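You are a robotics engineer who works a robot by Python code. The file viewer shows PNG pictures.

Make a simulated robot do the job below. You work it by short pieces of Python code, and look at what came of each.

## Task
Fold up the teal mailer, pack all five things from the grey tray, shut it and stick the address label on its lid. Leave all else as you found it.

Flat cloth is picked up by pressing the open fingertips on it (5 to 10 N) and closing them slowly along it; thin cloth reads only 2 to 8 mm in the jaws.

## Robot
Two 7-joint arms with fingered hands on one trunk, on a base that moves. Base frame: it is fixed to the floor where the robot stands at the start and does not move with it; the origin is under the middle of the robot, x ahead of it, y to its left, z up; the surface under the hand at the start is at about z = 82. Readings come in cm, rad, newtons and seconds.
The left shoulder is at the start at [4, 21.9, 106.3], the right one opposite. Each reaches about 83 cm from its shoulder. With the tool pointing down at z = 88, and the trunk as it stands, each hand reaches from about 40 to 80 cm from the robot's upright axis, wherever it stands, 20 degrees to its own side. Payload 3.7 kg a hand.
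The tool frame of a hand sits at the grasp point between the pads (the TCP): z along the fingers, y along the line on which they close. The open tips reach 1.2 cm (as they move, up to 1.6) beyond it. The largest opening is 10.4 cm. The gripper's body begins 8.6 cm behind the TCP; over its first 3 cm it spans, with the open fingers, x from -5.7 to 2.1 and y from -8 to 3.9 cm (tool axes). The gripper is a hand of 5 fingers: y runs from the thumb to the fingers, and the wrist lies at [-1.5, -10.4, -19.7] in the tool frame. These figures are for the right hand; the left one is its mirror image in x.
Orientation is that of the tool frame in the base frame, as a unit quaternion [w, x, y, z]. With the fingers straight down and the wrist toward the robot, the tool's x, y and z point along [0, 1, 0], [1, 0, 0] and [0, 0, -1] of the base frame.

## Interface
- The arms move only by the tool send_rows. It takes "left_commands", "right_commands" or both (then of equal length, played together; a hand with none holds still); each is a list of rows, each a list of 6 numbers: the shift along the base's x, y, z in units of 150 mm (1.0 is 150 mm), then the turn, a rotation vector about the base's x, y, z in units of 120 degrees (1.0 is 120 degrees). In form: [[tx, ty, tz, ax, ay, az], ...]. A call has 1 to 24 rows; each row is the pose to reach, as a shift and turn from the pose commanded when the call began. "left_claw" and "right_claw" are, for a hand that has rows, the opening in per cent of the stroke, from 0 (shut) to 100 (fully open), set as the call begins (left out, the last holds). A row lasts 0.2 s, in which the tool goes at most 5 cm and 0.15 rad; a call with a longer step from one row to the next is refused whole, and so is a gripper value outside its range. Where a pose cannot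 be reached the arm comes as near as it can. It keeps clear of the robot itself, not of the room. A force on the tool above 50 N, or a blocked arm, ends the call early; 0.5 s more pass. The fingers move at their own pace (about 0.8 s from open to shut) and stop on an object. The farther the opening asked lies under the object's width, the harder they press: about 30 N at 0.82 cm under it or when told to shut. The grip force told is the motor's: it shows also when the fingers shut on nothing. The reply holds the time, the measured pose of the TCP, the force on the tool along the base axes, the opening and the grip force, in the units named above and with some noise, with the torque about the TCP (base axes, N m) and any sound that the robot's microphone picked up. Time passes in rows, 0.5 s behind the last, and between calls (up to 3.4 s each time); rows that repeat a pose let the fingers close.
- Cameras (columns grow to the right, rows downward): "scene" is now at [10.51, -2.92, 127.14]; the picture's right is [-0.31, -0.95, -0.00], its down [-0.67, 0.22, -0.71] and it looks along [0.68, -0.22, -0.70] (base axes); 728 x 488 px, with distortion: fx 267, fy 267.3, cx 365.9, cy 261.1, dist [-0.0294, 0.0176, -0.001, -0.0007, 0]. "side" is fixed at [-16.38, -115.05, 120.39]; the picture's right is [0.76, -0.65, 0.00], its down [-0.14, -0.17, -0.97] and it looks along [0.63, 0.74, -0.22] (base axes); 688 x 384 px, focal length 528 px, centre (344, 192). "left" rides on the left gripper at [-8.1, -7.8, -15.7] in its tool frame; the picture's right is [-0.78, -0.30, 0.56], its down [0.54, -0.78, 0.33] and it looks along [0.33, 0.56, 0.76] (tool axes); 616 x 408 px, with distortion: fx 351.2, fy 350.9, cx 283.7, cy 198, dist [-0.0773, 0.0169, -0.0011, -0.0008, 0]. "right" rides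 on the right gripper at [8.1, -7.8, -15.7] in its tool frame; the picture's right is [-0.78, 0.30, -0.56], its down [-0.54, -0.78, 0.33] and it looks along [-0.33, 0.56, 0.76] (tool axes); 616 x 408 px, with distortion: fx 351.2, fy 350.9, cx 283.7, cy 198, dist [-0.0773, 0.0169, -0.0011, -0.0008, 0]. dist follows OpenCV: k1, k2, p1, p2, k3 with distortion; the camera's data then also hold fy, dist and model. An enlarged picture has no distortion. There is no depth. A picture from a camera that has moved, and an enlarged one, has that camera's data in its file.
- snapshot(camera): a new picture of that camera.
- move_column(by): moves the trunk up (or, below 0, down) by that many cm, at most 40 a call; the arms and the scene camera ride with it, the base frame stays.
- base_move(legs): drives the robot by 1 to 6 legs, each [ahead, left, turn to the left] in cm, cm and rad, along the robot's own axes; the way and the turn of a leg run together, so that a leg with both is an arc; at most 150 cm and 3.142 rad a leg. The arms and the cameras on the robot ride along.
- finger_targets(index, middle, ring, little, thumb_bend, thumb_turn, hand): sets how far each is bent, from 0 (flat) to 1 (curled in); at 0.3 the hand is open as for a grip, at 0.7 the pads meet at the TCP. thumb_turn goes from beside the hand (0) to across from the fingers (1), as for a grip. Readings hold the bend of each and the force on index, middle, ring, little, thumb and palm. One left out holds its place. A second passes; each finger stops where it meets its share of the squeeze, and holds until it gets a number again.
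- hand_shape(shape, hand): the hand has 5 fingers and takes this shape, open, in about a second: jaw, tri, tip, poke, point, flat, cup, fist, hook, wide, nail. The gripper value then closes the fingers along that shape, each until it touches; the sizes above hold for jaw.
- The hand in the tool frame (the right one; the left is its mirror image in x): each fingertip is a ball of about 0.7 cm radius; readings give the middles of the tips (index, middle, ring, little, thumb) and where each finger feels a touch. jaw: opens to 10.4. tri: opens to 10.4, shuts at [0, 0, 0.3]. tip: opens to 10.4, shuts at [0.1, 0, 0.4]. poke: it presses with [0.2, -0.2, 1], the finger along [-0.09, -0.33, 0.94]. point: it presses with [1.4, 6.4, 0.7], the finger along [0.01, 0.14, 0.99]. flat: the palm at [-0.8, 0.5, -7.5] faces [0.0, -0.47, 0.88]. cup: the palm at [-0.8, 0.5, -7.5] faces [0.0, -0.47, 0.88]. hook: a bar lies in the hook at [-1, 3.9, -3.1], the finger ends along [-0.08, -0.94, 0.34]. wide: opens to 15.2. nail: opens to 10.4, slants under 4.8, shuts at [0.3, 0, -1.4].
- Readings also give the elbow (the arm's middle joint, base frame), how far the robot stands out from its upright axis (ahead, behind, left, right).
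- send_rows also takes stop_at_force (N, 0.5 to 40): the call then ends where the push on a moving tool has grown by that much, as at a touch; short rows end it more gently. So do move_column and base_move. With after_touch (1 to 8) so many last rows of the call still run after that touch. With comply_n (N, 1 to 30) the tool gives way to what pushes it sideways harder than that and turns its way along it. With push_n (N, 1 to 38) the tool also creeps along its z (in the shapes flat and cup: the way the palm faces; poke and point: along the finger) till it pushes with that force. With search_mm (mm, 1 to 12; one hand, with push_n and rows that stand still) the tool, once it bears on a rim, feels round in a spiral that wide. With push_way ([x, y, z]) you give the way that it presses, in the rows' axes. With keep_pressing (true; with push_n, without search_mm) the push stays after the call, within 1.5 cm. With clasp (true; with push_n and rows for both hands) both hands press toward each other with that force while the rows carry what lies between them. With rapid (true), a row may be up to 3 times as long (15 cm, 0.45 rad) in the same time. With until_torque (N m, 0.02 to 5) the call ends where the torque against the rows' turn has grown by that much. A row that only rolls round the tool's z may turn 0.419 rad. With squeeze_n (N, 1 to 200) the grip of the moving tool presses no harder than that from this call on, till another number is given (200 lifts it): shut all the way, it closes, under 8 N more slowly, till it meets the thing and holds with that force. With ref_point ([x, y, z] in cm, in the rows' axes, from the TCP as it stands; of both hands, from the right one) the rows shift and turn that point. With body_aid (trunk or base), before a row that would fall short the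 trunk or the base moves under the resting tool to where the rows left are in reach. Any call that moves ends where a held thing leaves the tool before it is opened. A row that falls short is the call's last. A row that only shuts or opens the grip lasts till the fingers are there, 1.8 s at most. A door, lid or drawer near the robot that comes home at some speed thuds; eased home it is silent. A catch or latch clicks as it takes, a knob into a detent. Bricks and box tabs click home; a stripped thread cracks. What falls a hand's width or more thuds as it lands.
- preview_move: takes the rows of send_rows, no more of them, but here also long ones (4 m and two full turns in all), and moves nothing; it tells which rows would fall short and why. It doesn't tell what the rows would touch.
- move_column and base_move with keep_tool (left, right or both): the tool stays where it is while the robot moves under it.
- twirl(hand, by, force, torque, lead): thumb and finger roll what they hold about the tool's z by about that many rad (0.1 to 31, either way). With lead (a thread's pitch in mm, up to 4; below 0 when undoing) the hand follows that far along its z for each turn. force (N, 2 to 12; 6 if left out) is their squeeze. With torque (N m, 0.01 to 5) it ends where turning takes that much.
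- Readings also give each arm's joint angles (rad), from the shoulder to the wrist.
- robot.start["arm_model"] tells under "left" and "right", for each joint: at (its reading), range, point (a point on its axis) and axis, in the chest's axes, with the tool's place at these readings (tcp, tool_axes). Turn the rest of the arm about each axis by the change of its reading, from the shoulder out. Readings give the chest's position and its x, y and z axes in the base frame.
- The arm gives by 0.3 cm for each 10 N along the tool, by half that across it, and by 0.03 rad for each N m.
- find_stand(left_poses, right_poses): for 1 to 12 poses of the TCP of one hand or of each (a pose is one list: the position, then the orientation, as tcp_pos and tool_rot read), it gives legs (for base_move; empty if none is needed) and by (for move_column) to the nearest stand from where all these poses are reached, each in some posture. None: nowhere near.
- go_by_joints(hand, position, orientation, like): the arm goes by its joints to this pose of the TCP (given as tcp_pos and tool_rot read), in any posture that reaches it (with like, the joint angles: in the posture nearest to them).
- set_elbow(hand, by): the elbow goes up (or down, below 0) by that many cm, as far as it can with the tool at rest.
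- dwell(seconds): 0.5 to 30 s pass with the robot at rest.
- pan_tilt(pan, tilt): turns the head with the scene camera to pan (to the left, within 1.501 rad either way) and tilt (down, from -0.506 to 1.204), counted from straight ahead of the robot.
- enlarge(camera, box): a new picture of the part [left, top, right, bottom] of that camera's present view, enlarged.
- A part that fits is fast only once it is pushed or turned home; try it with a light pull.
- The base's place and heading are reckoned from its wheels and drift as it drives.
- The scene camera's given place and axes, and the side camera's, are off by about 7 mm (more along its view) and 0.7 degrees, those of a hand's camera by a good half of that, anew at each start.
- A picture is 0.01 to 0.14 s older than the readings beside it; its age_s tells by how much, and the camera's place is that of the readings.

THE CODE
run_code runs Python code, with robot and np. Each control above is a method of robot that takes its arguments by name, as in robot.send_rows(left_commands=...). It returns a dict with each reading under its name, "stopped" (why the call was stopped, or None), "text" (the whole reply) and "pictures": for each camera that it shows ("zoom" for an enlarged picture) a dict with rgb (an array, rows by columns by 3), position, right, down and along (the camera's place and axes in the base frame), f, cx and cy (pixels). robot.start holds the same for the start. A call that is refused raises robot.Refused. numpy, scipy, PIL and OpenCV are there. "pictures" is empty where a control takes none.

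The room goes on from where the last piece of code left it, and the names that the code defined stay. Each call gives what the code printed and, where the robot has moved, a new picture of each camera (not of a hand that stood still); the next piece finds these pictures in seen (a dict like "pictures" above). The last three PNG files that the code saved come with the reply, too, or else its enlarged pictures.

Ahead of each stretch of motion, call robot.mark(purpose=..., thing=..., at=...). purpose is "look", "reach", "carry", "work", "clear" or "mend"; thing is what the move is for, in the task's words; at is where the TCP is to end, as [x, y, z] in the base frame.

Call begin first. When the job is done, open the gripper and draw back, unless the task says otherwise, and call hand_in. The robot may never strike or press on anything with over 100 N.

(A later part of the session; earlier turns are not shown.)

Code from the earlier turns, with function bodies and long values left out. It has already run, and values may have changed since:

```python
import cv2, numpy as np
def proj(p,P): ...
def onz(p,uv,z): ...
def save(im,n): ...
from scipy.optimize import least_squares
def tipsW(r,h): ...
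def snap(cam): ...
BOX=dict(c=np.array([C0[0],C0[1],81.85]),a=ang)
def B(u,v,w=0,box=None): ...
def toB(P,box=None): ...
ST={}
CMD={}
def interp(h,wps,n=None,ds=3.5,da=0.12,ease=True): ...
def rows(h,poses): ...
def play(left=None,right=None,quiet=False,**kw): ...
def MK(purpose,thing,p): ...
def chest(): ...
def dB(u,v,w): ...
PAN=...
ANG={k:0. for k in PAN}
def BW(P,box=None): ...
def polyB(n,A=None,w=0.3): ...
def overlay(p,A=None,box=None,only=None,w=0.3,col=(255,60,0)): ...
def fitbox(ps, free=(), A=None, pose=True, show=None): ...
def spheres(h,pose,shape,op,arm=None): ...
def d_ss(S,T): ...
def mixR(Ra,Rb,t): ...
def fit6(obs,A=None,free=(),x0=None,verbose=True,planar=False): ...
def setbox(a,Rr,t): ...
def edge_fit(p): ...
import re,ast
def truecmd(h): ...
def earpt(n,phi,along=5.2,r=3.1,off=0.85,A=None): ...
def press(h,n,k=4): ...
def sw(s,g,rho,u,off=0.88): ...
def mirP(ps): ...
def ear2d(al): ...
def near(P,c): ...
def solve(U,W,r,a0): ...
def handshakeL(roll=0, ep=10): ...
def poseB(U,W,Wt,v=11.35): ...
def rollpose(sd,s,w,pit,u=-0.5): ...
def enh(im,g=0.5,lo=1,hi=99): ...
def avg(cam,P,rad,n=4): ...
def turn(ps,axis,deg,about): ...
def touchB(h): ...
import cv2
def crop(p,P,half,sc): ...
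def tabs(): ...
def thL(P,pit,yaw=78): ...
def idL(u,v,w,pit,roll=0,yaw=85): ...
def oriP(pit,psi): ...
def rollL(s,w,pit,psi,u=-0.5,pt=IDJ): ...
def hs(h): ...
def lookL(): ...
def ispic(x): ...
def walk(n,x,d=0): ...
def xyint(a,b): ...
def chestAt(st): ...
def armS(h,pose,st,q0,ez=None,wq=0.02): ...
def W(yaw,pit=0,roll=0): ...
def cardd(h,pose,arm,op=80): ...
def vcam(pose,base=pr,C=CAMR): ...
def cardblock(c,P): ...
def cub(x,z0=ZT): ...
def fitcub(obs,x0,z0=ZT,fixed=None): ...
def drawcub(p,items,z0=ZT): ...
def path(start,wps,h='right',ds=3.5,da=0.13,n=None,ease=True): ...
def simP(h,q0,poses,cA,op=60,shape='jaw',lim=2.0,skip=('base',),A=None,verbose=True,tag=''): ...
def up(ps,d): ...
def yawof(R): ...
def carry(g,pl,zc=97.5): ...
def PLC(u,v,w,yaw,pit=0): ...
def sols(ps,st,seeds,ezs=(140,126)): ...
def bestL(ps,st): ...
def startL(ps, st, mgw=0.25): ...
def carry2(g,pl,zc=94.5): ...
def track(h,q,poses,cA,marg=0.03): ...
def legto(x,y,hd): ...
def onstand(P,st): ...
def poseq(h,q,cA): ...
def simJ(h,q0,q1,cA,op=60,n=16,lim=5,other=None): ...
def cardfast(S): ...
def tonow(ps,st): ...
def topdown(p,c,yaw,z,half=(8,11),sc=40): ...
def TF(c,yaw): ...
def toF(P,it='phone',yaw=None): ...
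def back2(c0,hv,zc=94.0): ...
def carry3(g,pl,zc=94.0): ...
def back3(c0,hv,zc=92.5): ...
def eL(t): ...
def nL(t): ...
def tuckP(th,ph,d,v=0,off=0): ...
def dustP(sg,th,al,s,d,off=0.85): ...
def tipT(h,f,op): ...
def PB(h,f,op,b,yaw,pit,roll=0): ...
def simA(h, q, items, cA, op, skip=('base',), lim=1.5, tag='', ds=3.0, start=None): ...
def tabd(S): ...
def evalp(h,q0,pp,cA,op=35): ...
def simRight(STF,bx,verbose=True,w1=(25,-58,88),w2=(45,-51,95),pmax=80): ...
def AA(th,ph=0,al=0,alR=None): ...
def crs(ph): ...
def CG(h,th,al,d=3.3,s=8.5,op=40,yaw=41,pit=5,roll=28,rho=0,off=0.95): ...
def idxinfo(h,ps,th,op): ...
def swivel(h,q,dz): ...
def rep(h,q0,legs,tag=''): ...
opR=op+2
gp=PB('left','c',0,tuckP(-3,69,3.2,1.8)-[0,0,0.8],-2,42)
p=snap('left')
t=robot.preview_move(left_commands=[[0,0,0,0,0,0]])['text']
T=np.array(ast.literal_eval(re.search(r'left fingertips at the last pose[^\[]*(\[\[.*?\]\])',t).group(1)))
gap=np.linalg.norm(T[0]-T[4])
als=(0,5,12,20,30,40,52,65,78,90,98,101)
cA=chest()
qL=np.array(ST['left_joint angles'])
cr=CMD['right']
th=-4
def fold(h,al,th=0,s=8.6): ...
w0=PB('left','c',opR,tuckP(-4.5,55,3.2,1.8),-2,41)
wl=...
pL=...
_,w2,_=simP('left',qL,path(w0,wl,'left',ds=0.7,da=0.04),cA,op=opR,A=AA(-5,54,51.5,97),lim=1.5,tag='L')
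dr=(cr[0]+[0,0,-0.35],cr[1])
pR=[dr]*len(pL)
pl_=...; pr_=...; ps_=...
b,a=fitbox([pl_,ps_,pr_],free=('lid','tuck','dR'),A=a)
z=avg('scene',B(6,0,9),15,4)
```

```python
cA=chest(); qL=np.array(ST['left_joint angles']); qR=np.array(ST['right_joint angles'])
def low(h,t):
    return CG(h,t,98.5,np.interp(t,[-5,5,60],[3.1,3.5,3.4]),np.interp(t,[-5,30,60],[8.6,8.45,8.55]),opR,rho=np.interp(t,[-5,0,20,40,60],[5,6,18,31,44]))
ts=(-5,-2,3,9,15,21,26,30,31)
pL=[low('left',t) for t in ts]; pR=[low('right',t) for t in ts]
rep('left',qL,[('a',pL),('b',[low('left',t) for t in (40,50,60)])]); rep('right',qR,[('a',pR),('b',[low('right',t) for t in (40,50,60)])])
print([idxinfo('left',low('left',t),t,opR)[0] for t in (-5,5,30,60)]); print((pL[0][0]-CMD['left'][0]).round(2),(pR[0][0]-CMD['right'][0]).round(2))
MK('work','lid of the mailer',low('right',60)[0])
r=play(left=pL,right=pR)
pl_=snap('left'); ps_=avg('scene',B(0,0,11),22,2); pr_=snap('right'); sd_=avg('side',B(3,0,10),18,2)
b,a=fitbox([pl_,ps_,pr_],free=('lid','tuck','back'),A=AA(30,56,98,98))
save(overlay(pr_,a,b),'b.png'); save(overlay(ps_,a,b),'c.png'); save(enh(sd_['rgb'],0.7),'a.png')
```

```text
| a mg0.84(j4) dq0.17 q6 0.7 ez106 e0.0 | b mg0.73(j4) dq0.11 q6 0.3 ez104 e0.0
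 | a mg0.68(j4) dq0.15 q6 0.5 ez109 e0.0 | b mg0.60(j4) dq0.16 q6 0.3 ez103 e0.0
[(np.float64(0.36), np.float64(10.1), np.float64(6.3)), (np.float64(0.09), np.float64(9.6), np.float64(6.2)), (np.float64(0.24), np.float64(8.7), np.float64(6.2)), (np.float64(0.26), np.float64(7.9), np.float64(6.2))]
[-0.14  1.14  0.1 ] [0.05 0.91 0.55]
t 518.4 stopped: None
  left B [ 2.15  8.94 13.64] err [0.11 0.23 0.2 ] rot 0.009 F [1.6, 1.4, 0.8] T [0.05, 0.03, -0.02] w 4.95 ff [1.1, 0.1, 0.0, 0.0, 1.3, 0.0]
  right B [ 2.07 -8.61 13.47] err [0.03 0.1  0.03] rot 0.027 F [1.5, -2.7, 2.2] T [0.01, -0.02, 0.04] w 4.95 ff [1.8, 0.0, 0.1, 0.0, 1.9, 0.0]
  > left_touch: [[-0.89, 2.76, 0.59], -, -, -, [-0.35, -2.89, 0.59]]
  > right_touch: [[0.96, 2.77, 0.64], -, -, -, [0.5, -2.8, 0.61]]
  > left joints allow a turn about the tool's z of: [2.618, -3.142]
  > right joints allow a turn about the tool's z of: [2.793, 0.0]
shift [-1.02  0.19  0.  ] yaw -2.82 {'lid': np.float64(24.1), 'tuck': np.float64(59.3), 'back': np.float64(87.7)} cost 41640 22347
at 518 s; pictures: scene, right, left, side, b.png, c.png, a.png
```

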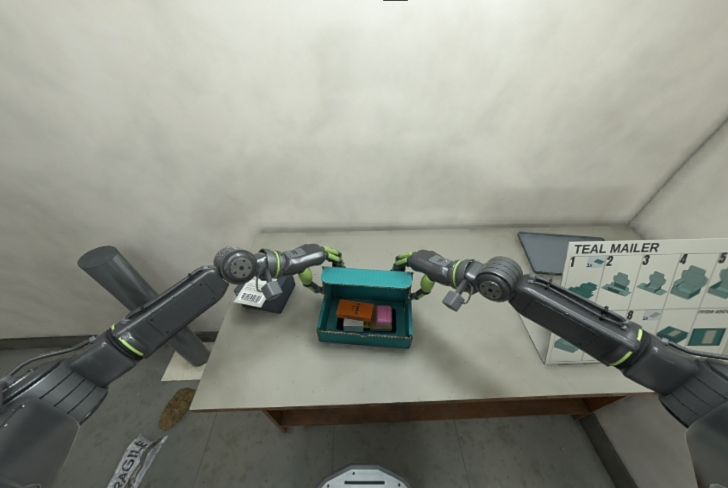

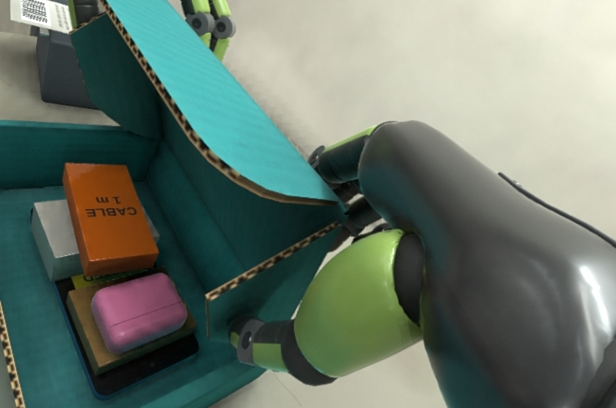

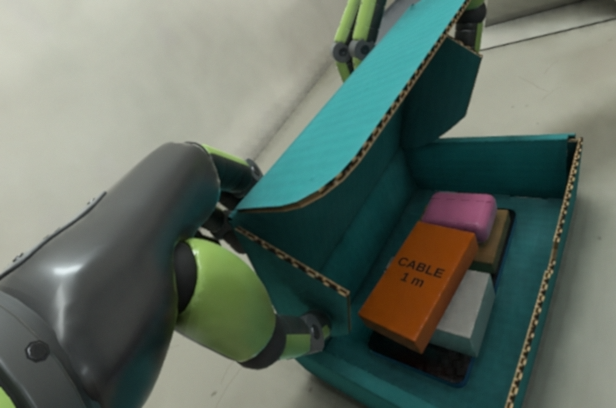

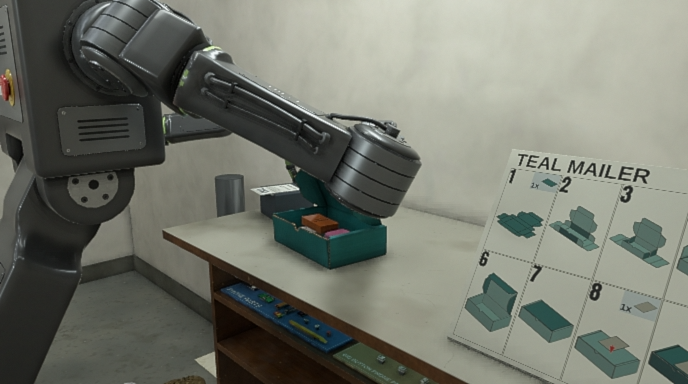

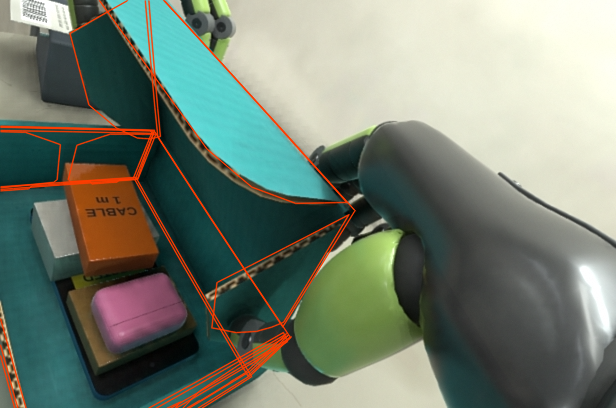

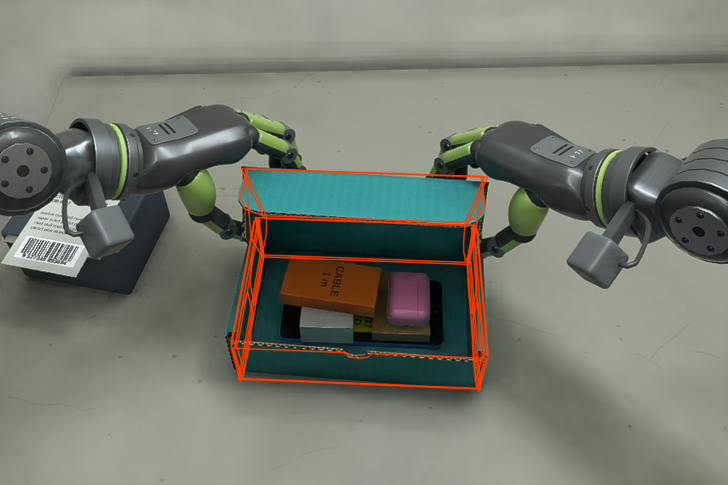

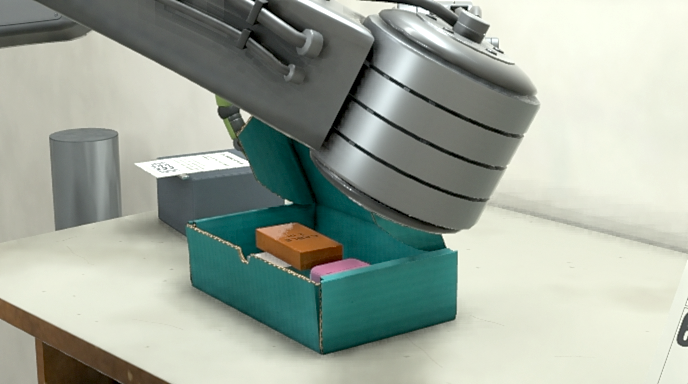

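```python
BOX.update(b); ANG.update(a)
z1=avg('right',B(3,10,8),7,3); z2=avg('left',B(3,-10,8),7,3)
save(np.hstack([enh(z1['rgb'],0.6),enh(z2['rgb'],0.6)]),'a.png'); save(np.hstack([overlay(z1,a),overlay(z2,a)]),'b.png')
for h in('left','right'): print(h,toB(tipsW(ST,h))[[0,1,4]].round(2).tolist())
z=avg('scene',B(0,0,9),16,4); save(overlay(z,a),'c.png')
```

```text
left [[5.15, 6.03, 14.65], [6.3, 7.19, 14.44], [1.31, 10.66, 11.95]]
right [[4.67, -6.34, 14.41], [5.86, -7.52, 14.16], [0.41, -10.75, 11.97]]
at 518 s; pictures: a.png, b.png, c.png
```

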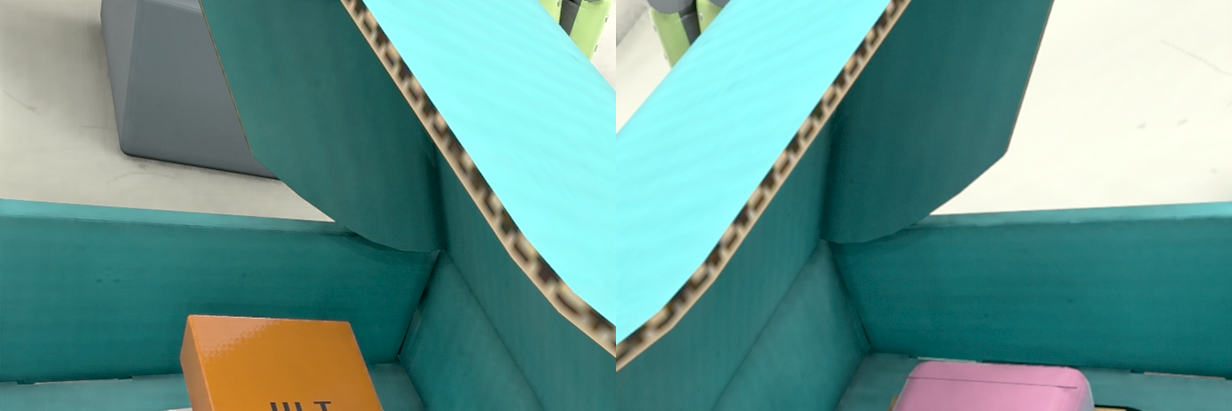

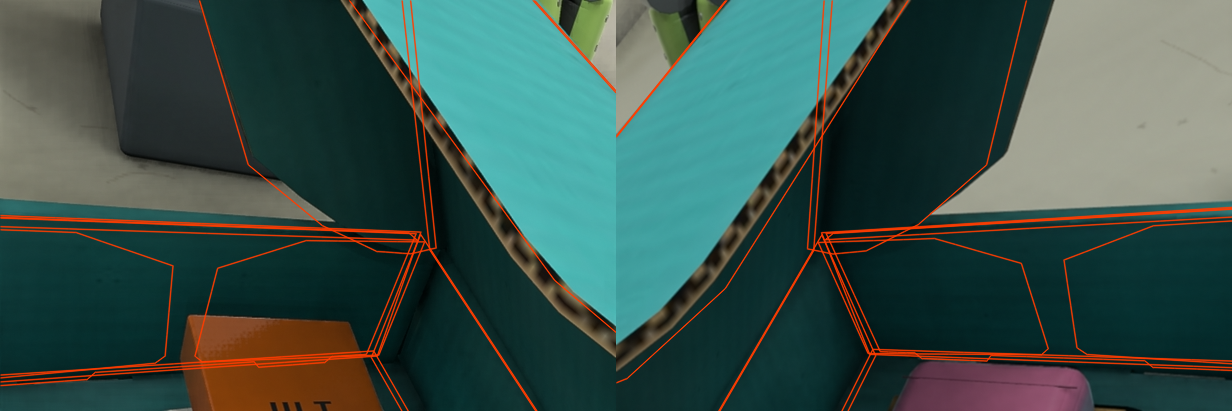

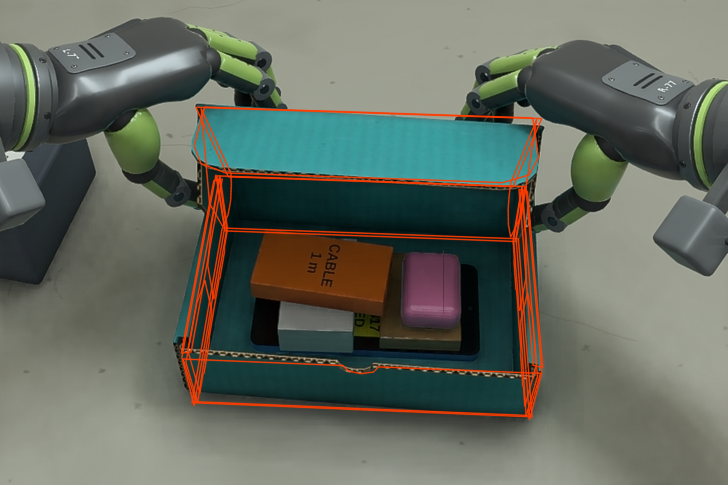

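```python
BOX['a']=np.radians(-4.5); BOX['c']=BOX['c']+dB(0,0.05,0)
def low(h,t):
    return CG(h,t,98.5,np.interp(t,[22,40,60],[3.9,3.55,3.35]),np.interp(t,[22,40,60],[7.4,7.4,7.8]),opR,rho=np.interp(t,[22,40,60],[25,33,45]))
ts=(25,31,37,43,49,54,58,59)
pL=[low('left',t) for t in ts]; pR=[low('right',t) for t in ts]
cA=chest(); qL=np.array(ST['left_joint angles']); qR=np.array(ST['right_joint angles'])
rep('left',qL,[('a',pL)]); rep('right',qR,[('a',pR)])
print([idxinfo('left',low('left',t),t,opR)[0] for t in (22,40,59)]); print((low('left',22)[0]-CMD['left'][0]).round(2),(low('right',22)[0]-CMD['right'][0]).round(2))
MK('work','lid of the mailer',pR[-1][0])
r=play(left=pL,right=pR)
pl_=snap('left'); ps_=avg('scene',B(0,0,8),20,2); pr_=snap('right'); sd_=avg('side',B(0,0,8),18,2)
b,a=fitbox([pl_,ps_,pr_],free=('lid','tuck'),A=AA(56,56,98,98))
save(overlay(pr_,a,b),'b.png'); save(overlay(ps_,a,b),'c.png'); save(overlay(sd_,a,b),'a.png')
```

```text
| a mg0.72(j4) dq0.11 q6 0.3 ez104 e0.0
 | a mg0.59(j4) dq0.17 q6 0.3 ez103 e0.0
[(np.float64(-0.29), np.float64(8.3), np.float64(6.1)), (np.float64(0.15), np.float64(7.5), np.float64(6.2)), (np.float64(0.31), np.float64(7.3), np.float64(6.2))]
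[-0.11  0.19 -0.06] [-0.04  0.32 -0.06]
t 520.6 stopped: None
  left B [0.31 8.89 9.88] err [-0.05  0.16  0.2 ] rot 0.010 F [0.0, 1.0, 5.0] T [0.01, -0.02, -0.03] w 4.89 ff [2.4, 0.0, 0.1, 0.0, 4.6, 0.0]
  right B [ 0.42 -8.7   9.66] err [ 0.06  0.03 -0.02] rot 0.028 F [1.6, -0.5, 2.3] T [-0.01, -0.02, 0.0] w 4.76 ff [2.1, 0.1, 0.0, 0.0, 3.3, 0.0]
  > left_touch: [[-0.81, 2.82, 0.58], -, -, -, [-0.13, -3.23, 0.89]]
  > right_touch: [[0.86, 2.87, 0.58], -, -, -, [0.09, -2.8, 0.72]]
  > left joints allow a turn about the tool's z of: [0.0, 0.0]
  > right joints allow a turn about the tool's z of: [1.222, -4.887]
shift [ 0.27 -0.08  0.  ] yaw -4.74 {'lid': np.float64(58.1), 'tuck': np.float64(60.1)} cost 21453 19224
at 521 s; pictures: scene, right, left, side, b.png, c.png, a.png
```

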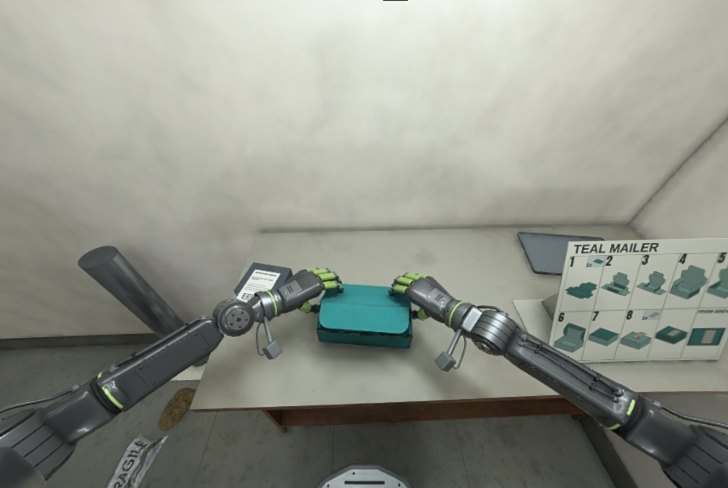

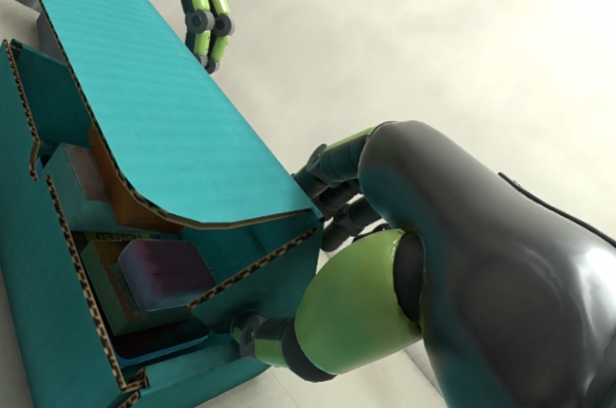

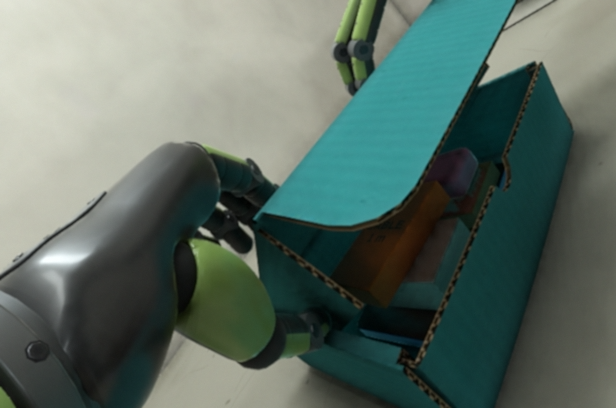

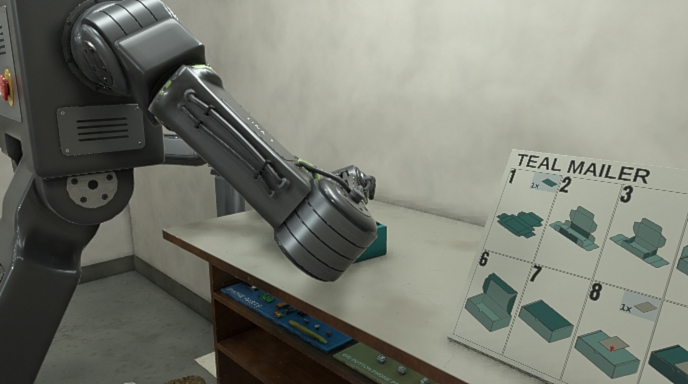

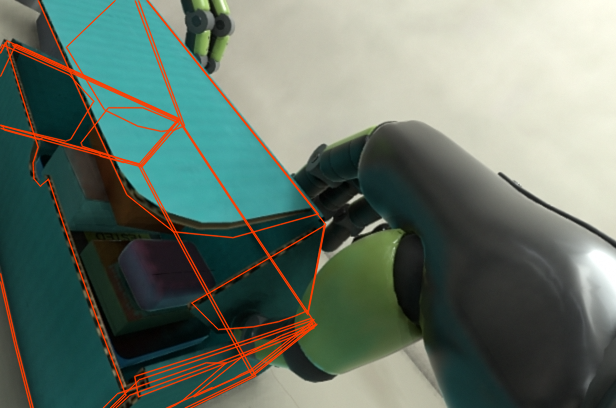

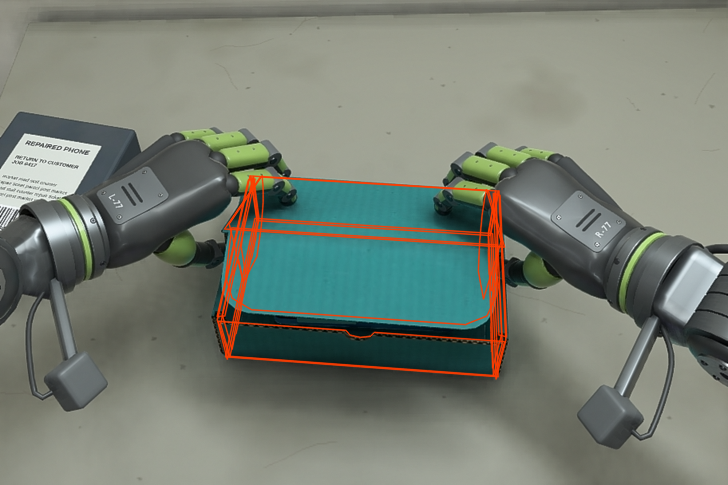

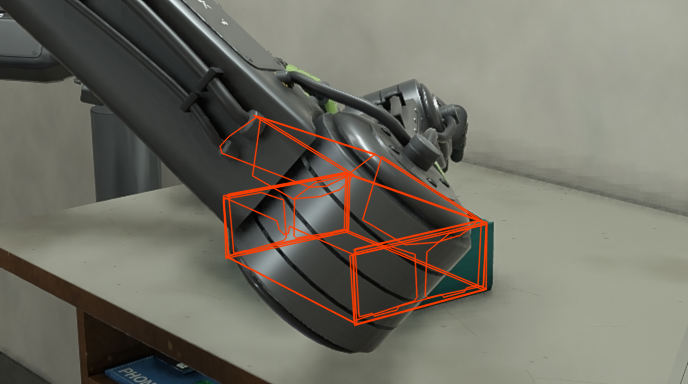

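```python
BOX.update(b); BOX['c']=BOX['c']+dB(-0.1,0.1,0); ANG.update(a)
for h in('left','right'): print(h,toB(tipsW(ST,h))[[0,1,4]].round(2).tolist())
cA=chest(); qL=np.array(ST['left_joint angles']); qR=np.array(ST['right_joint angles']); cl=CMD['left']; cr=CMD['right']; print(qL,qR)
opT=55; vT=1.5; A2=AA(56.5,57,88)
def TK(th,ph,d,pt,off=0.95): return PB('right','t',opT,tuckP(th,ph,d,vT,off),0,pt)
wr=[(cr[0]+dB(0.4,-1.6,1.3),cr[1]),PB('right','t',opT,(-3.5,-12.8,13.5),22,38,10),PB('right','t',opT,(-7.2,-7,17),8,29,3),TK(56.5,57,4.1,25,2.6),TK(56.5,57,4.1,25,1.3)]
fine=path(cr,wr,'right',ds=0.8,da=0.04)
q,w1,_=simP('right',qR,fine[3:],cA,op=opT,A=A2,lim=1.5,tag='R')
seq=[(57,70,3.9,24),(57.5,85,3.7,23),(58.5,98,3.5,22),(60,107,3.35,21),(65,107,3.3,20),(70,105,3.2,18)]
it=[(TK(*x),AA(x[0],x[1],88)) for x in seq]
q,cur,SS=simA('right',q,it,cA,opT,tag='tuck',start=wr[-1],lim=1.0)
print([[tuple(map(float,y)) for y in idxinfo('right',TK(*x),x[0],opT)] for x in seq])
SLn=spheres('left',cl,'jaw',opR,poseq('left',qL,cA)[1]); print([round(d_ss(S,SLn),1) for S in SS])
QR=track('right',qR,fine,cA); print(min(d_ss(spheres('right',p_,'jaw',opT,poseq('right',q_,cA)[1]),SLn) for p_,q_ in zip(fine,QR)))
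```

```text
left [[1.45, 6.32, 11.44], [2.57, 7.52, 11.6], [-1.36, 10.72, 7.71]]
right [[1.66, -6.09, 11.14], [2.89, -7.23, 11.31], [-1.09, -10.48, 7.65]]
[ 0.52  0.81 -0.9   1.78  1.48 -0.27 -0.68] [ 0.44  0.83 -0.89  1.93  0.52 -0.3   0.27]
R n 36 mg (0.17, 4, 21) err 0.0 dq 0.08 ez 92..104>93 {'dR': (0.5, (-0.0, -4.0, 0.0), 15), 'card': (16.8, 0), 'wall': (35.9, 0), 'lid': (0.1, (-0.0, -4.0, 0.0), 15), 'tuck': (0.3, (0.0, -4.0, 0.0), 16)}
tuck 0 mg (0.3, 2) err 0.0 ws 36 el [ 16. -45.  93.] {'tuck': (0.1, (-0.0, -4.0, 0.0), 0), 'card': (31.6, 0)}
tuck 1 mg (0.3, 2) err 0.0 ws 36 el [ 16. -45.  93.] {'tuck': (0.1, (-0.0, -4.0, 0.0), 0), 'card': (31.4, 0)}
tuck 2 mg (0.3, 2) err 0.0 ws 37 el [ 16. -45.  93.] {'tuck': (0.0, (0.0, -4.0, 0.0), 0), 'card': (31.2, 0)}
tuck 3 mg (0.3, 2) err 0.0 ws 38 el [ 16. -45.  93.] {'tuck': (0.0, (-0.0, -4.0, 0.0), 0), 'card': (31.1, 0)}
tuck 4 mg (0.3, 2) err 0.0 ws 38 el [ 16. -45.  93.] {'lid': (0.6, (-1.0, 4.0, 0.0), 0), 'tuck': (0.0, (-0.0, -4.0, 0.0), 0), 'card': (31.2, 0)}
tuck 5 mg (0.3, 2) err 0.0 ws 39 el [ 16. -45.  93.] {'front': (0.9, (-0.0, -4.0, 0.0), 0), 'lid': (0.1, (-1.0, 4.0, 0.0), 0), 'tuck': (0.0, (-0.0, -4.0, 0.0), 0), 'card': (31.4, 0)}
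[[(1.81, 12.2, 2.1), (1.78, 12.1, 0.4)], [(1.44, 11.0, 2.1), (1.41, 11.0, 0.4)], [(1.3, 10.0, 2.1), (1.27, 10.0, 0.4)], [(1.22, 9.3, 2.1), (1.19, 9.2, 0.4)], [(0.75, 8.7, 2.1), (0.72, 8.7, 0.4)], [(0.18, 8.3, 2.1), (0.14, 8.3, 0.4)]]
[3.5, 3.2, 2.9, 2.7, 2.7, 2.8]
4.0
at 521 s; pictures: none, as the robot has not moved
```

```python
vT=0.5
wr=[(cr[0]+dB(0.4,-1.7,1.3),cr[1]),PB('right','t',opT,(-3.5,-13.0,14.3),22,38,10),PB('right','t',opT,(-7.0,-8,17.4),8,29,3),TK(56.5,57,4.1,25,2.8),TK(56.5,57,4.1,25,1.3)]
fine=path(cr,wr,'right',ds=0.8,da=0.04)
q,w1,_=simP('right',qR,fine[3:],cA,op=opT,A=A2,lim=1.5,tag='R')
pR=path(cr,wr,'right',ds=3.0,da=0.12); n=len(pR)
hl=(cl[0]+dB(0,0.42,-0.35),cl[1]); pL=interp('left',[hl],n=3,ease=False); pL+=[hl]*(n-3)
t=robot.preview_move(left_commands=rows('left',pL),right_commands=rows('right',pR))['text']; print(n,t[:160])
if 'every row is in reach' in t and min(v[0] for v in w1.values())>0.2:
    MK('reach','tuck flap of the mailer',pR[-1][0])
    r=play(left=pL,right=pR,right_claw=opT)
    for h in('left','right'): print(h,toB(tipsW(ST,h))[[0,1,4]].round(2).tolist())
    pl_=snap('left'); ps_=avg('scene',B(0,0,8),20,2); pr_=snap('right'); sd_=avg('side',B(0,0,8),18,2)
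    b,a=fitbox([pl_,ps_,pr_],free=('lid','tuck'),A=A2)
    save(overlay(pr_,a,b),'b.png'); save(overlay(pl_,a,b),'c.png'); save(overlay(sd_,a,b),'a.png')
```

```text
R n 35 mg (0.15, 4, 19) err 0.0 dq 0.09 ez 92..104>93 {'dR': (1.2, (-0.0, -4.0, 0.0), 14), 'card': (16.8, 0), 'wall': (35.9, 0), 'lid': (0.7, (0.0, -4.0, 0.0), 15), 'tuck': (0.4, (-0.0, -4.0, 0.0), 34)}
12 every row is in reach
left fingertips at the last pose, as now bent (base frame): [[55.6, -22.0, 92.7], [56.9, -20.8, 92.9], [58.2, -19.7, 93.3], [59.0, -18.4, 
t 524.3 stopped: None
  left B [0.18 9.23 9.8 ] err [0.03 0.1  0.47] rot 0.014 F [-1.7, -2.8, 11.3] T [-0.01, 0.16, 0.12] w 4.9 ff [2.3, 0.0, 0.0, 0.0, 12.2, 0.0]
  right B [-5.48  0.54 15.46] err [-0.08  0.04 -0.07] rot 0.026 F [0.3, -0.7, -0.1] T [0.01, -0.01, -0.02] w 5.61 ff [0.0, 0.1, 0.0, 0.0, 0.0, 0.0]
  > left_touch: [[-0.75, 2.61, 0.61], -, -, -, [-0.17, -3.35, 1.12]]
  > left joints allow a turn about the tool's z of: [0.0, 0.0]
  > right joints allow a turn about the tool's z of: [0.349, -4.887]
left [[1.45, 6.88, 11.3], [2.65, 7.89, 11.53], [-1.25, 11.01, 7.77]]
right [[-2.08, 1.13, 16.53], [-1.99, -0.59, 16.51], [-8.73, 0.59, 13.63]]
shift [0.11 0.02 0.  ] yaw -4.68 {'lid': np.float64(58.5), 'tuck': np.float64(58.2)} cost 18602 17340
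at 524 s; pictures: scene, right, left, side, b.png, c.png, a.png
```

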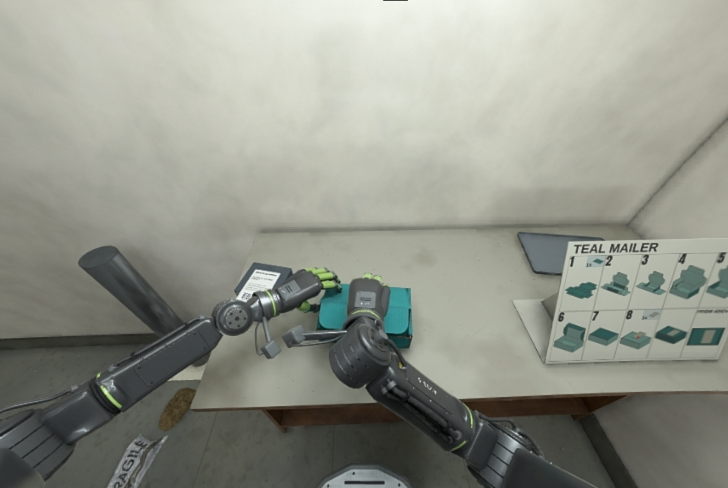

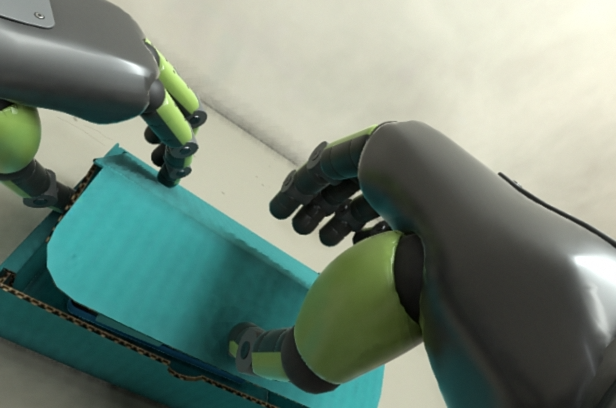

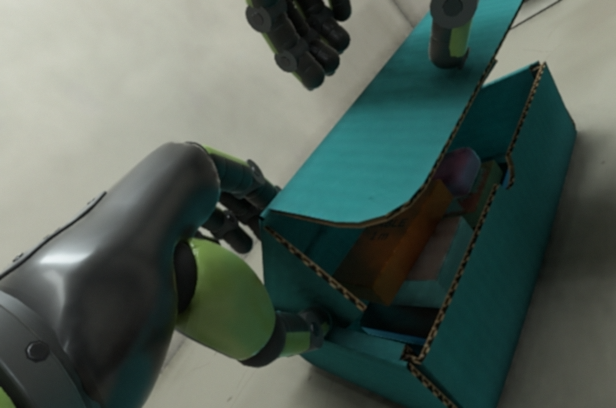

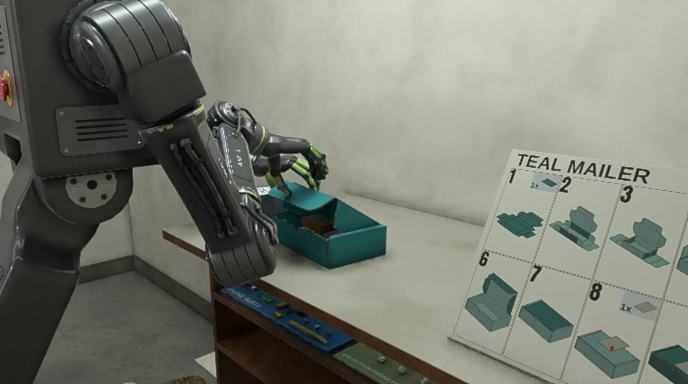

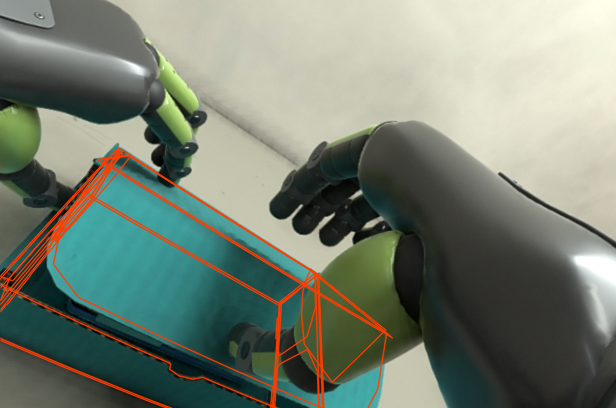

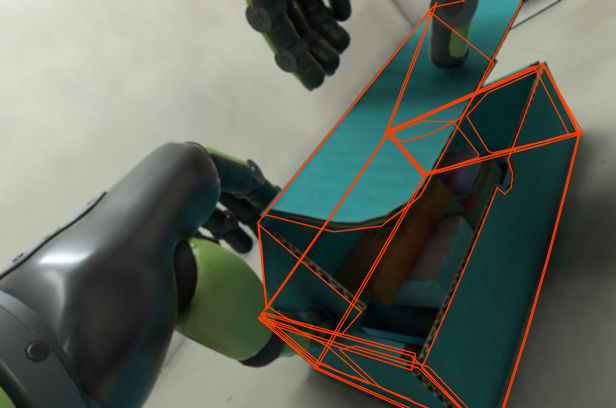

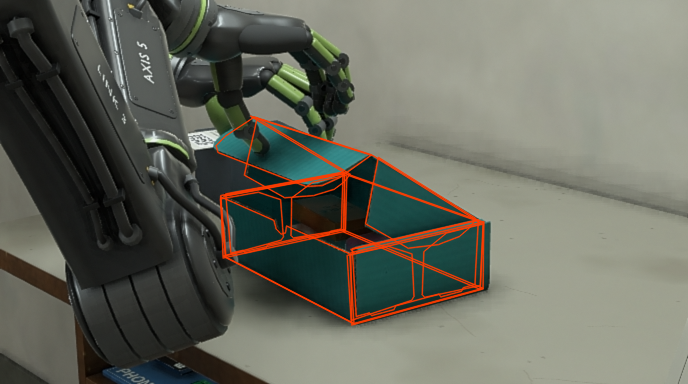

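```python
seq=[(56.5,62,4.1,25),(56.5,73,3.9,24),(57,85,3.7,23),(57.5,96,3.55,22),(58.5,104,3.4,21),(59,107,3.35,21)]
pR=[TK(*x) for x in seq]
MK('work','tuck flap of the mailer',pR[-1][0])
r=play(right=pR); print(r['left_ft_force'])
for h in('left','right'): print(h,toB(tipsW(ST,h))[[0,1,4]].round(2).tolist())
pl_=snap('left'); ps_=avg('scene',B(0,0,8),20,2); pr_=snap('right'); sd_=avg('side',B(-4,0,8),11,3)
b,a=fitbox([pl_,ps_,pr_],free=('lid','tuck'),A=AA(59,106,88))
save(enh(sd_['rgb'],0.7),'a.png'); save(overlay(pl_,a,b),'c.png'); save(enh(avg('left',B(-6,8,8),6,3)['rgb'],0.6),'b.png')
```

```text
t 526.0 stopped: None
  right B [-3.4   0.59 12.08] err [-0.33  0.09 -0.13] rot 0.031 F [-3.9, 0.1, 0.4] T [-0.02, 0.06, 0.0] w 6.13 ff [0.0, 0.0, 0.0, 0.0, 3.7, 0.1]
  > left_touch: [[-0.82, 2.29, 0.7], -, -, -, [-0.38, -1.79, 0.46]]
  > right_touch: [-, -, -, -, [-0.07, -3.64, 0.84]]
  > right joints allow a turn about the tool's z of: [0.349, -4.712]
[1.1, 0.4, 5.3]
left [[1.29, 7.23, 10.68], [2.3, 8.57, 10.75], [-0.89, 10.78, 7.95]]
right [[0.07, 1.19, 12.9], [0.16, -0.54, 12.87], [-7.09, 0.44, 10.49]]
shift [0.05 0.29 0.  ] yaw -5.37 {'lid': np.float64(63.7), 'tuck': np.float64(89.2)} cost 25797 22285
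at 526 s; pictures: scene, right, left, side, a.png, c.png, b.png
```

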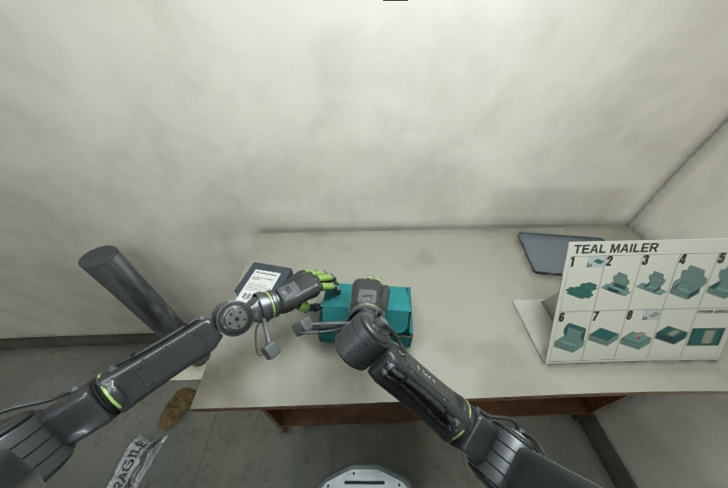

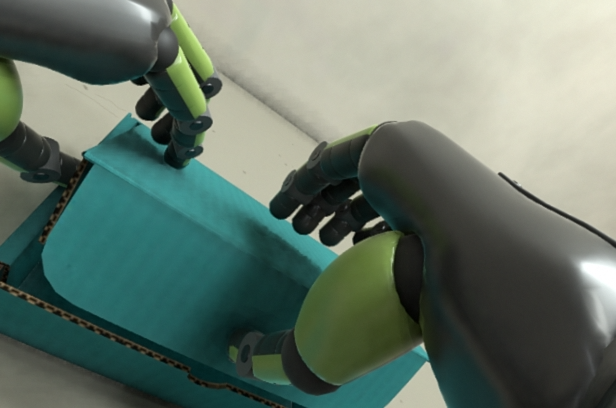

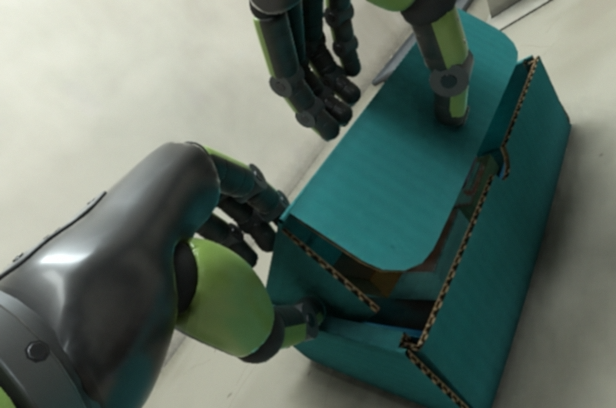

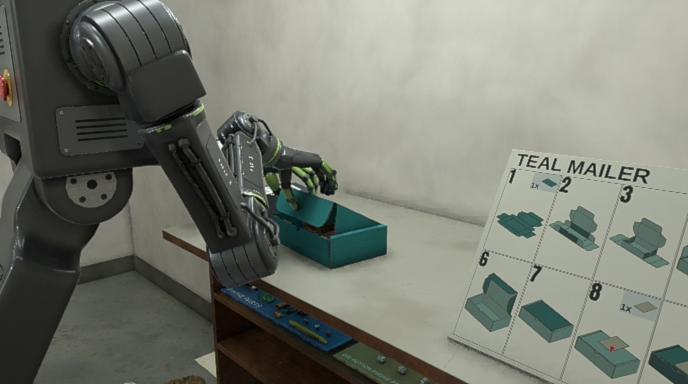

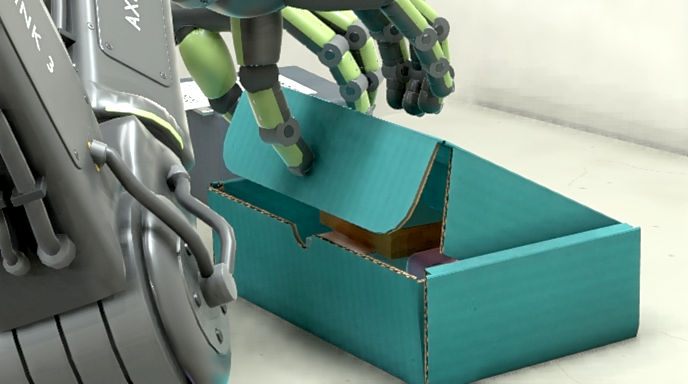

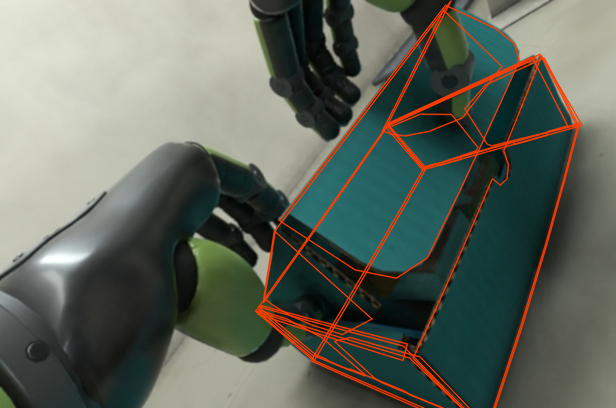

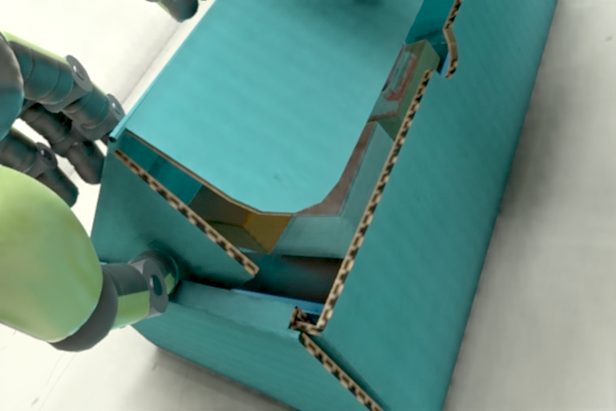

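```python
print({k:ST[k] for k in ST if k.startswith('left') and ('width' in k or 'force' in k or 'bend' in k)})
zl=avg('left',B(-6,8,8),6,3); zl2=avg('left',B(-6,-8,8),6,3)
for th,ph in [(59,100)]:
    A_=AA(th,ph,92)
    def ov(z):
        im=enh(z['rgb'],0.6).copy()
        for n in ('tuck','front','lid','dL','dR'):
            q=np.round(proj(z,BW(polyB(n,A_,0.15),None))).astype(np.int32); cv2.polylines(im,[q],True,(255,60,0),1,cv2.LINE_AA)
        return im
    save(ov(zl),'a.png'); save(ov(zl2),'b.png'); save(ov(sd_),'c.png')
print(polyB('tuck',A_,0.15).round(2).tolist())
```

```text
{'left_ft_force': [1.1, 0.4, 5.3], 'left_width': 3.63, 'left_gripper_force': 3.1, 'left_bend': [0.55, 0.57, 0.6, 0.6, 0.56, 1.0], 'left_finger forces': [4.4, 0.1, 0.0, 0.1, 1.6, 0.1], 'left_mean force': [0.17, -0.11, 0.19]}
[[-4.52, -9.75, 13.68], [-5.79, -9.75, 10.36], [-6.33, -9.1, 8.96], [-6.58, -7.6, 8.31], [-6.58, 7.6, 8.31], [-6.33, 9.1, 8.96], [-5.79, 9.75, 10.36], [-4.52, 9.75, 13.68]]
at 526 s; pictures: a.png, b.png, c.png
```

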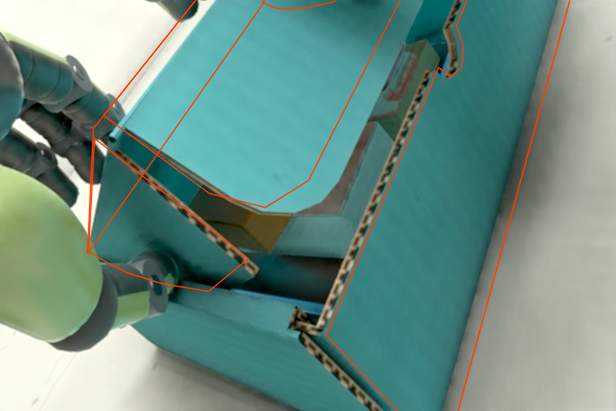

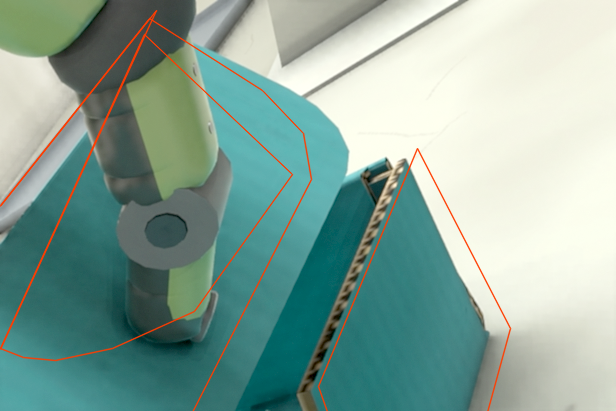

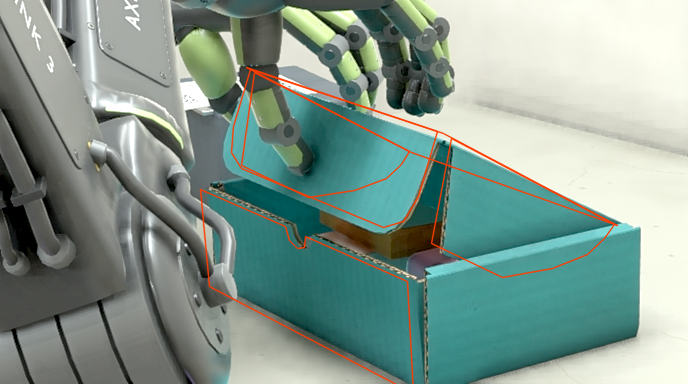

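```python
def fitpts(obs,lines,x0,nuis=None):
    def mk(x): return dict(c=BOX['c']+dB(x[0],x[1],0),a=BOX['a']+np.radians(x[2])),AA(x[3],x[4],x[5],88)
    def f(x):
        b,A_=mk(x); res=[]
        def pj(z,P): return proj(z,BW(np.atleast_2d(P),b))+(x[6:8] if z is nuis else 0)
        for z,(n,i),uv in obs: res+=list((pj(z,polyB(n,A_,0.15)[i])[0]-uv)*np.linalg.norm(z['position']-BOX['c'])/z['f'])
        for z,(n,i,j),uv in lines:
            q=pj(z,polyB(n,A_,0.15)[[i,j]]); t=(q[1]-q[0])/np.linalg.norm(q[1]-q[0]); d=np.array(uv)-q[0]; res.append((t[0]*d[1]-t[1]*d[0])*np.linalg.norm(z['position']-BOX['c'])/z['f'])
        return np.r_[res,0.002*(x-x0)]
    s=least_squares(f,np.array(x0,float)); print(s.x.round(2),np.round(s.fun,2)); return mk(s.x)
obs=[(zl,('front',7),(318,331)),(zl,('front',6),(430,68)),(zl,('dL',5),(256,272)),(zl,('dL',6),(117,151)),(zl,('tuck',7),(125,135)),
     (zl2,('front',1),(402,161)),(zl2,('front',2),(304,390)),(sd_,('front',7),(213,185)),(sd_,('front',1),(423,280)),(sd_,('tuck',0),(441,143))]
lines=[(zl2,('tuck',3,4),(345,180)),(zl2,('tuck',3,4),(240,405)),(zl,('tuck',3,4),(365,125)),(sd_,('tuck',3,4),(250,180)),(sd_,('tuck',3,4),(375,229))]
b,a=fitpts(obs,lines,[0,0,0,60,95,92,0,0],sd_)
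print(polyB('tuck',a,0.15)[[0,3]].round(2),polyB('front',a,0.15)[1].round(2))
BOX.update(b); ANG.update(a)
for h in('left','right'): print(h,toB(tipsW(ST,h))[[0,1,4]].round(2).tolist())
```

```text
[ 0.33 -0.02  0.21 62.57 93.24 91.55  8.01 -2.7 ] [-0.02 -0.01 -0.05 -0.    0.16  0.08 -0.19  0.12  0.01 -0.16  0.   -0.21 -0.04 -0.04 -0.03  0.01 -0.12 -0.19  0.22 -0.   -0.02 -0.05  0.03 -0.    0.2   0.
 -0.    0.    0.01 -0.   -0.    0.02 -0.01]
[[-4.94 -9.75 12.92]
 [-7.3  -7.6   7.68]] [ -7.48 -11.08   6.43]
left [[0.98, 7.25, 10.68], [2.0, 8.59, 10.75], [-1.18, 10.81, 7.95]]
right [[-0.25, 1.21, 12.9], [-0.17, -0.51, 12.87], [-7.42, 0.49, 10.49]]
at 526 s; pictures: none, as the robot has not moved
```

```python
cr=CMD['right']; t1=(cr[0]+dB(1.0,0,0.0),cr[1])
MK('work','tuck flap of the mailer',t1[0])
r=play(right=interp('right',[t1],n=2,ease=False)); print(r['left_ft_force'],r['left_width'])
for h in('left','right'): print(h,toB(tipsW(ST,h))[[0,1,4]].round(2).tolist())
zl=avg('left',B(-6,8,8),6,3); zl2=avg('left',B(-6,-8,8),6,3); sd_=avg('side',B(-4,0,8),11,3)
A_=AA(62.5,103,92); save(ov(zl),'a.png'); save(ov(zl2),'b.png'); save(ov(sd_),'c.png')
```

```text
t 527.2 stopped: None
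  right B [-2.55  0.43 11.92] err [-0.16 -0.11 -0.29] rot 0.033 F [-4.9, -1.2, 0.5] T [-0.03, 0.08, 0.02] w 5.7 ff [0.1, 0.0, 0.1, 0.1, 5.3, 0.0]
  > left_touch: [[-0.87, 2.42, 0.56], -, -, -, [-0.29, -2.76, 1.04]]
  > right_touch: [-, -, -, -, [-0.14, -3.19, 0.63]]
  > right joints allow a turn about the tool's z of: [0.349, -4.538]
[2.7, 1.3, 5.8] 3.9
left [[1.1, 7.24, 10.98], [2.21, 8.53, 11.04], [-1.22, 11.0, 7.83]]
right [[0.92, 1.02, 12.73], [1.0, -0.7, 12.71], [-6.02, 0.32, 10.46]]
at 527 s; pictures: scene, right, side, a.png, b.png, c.png
```

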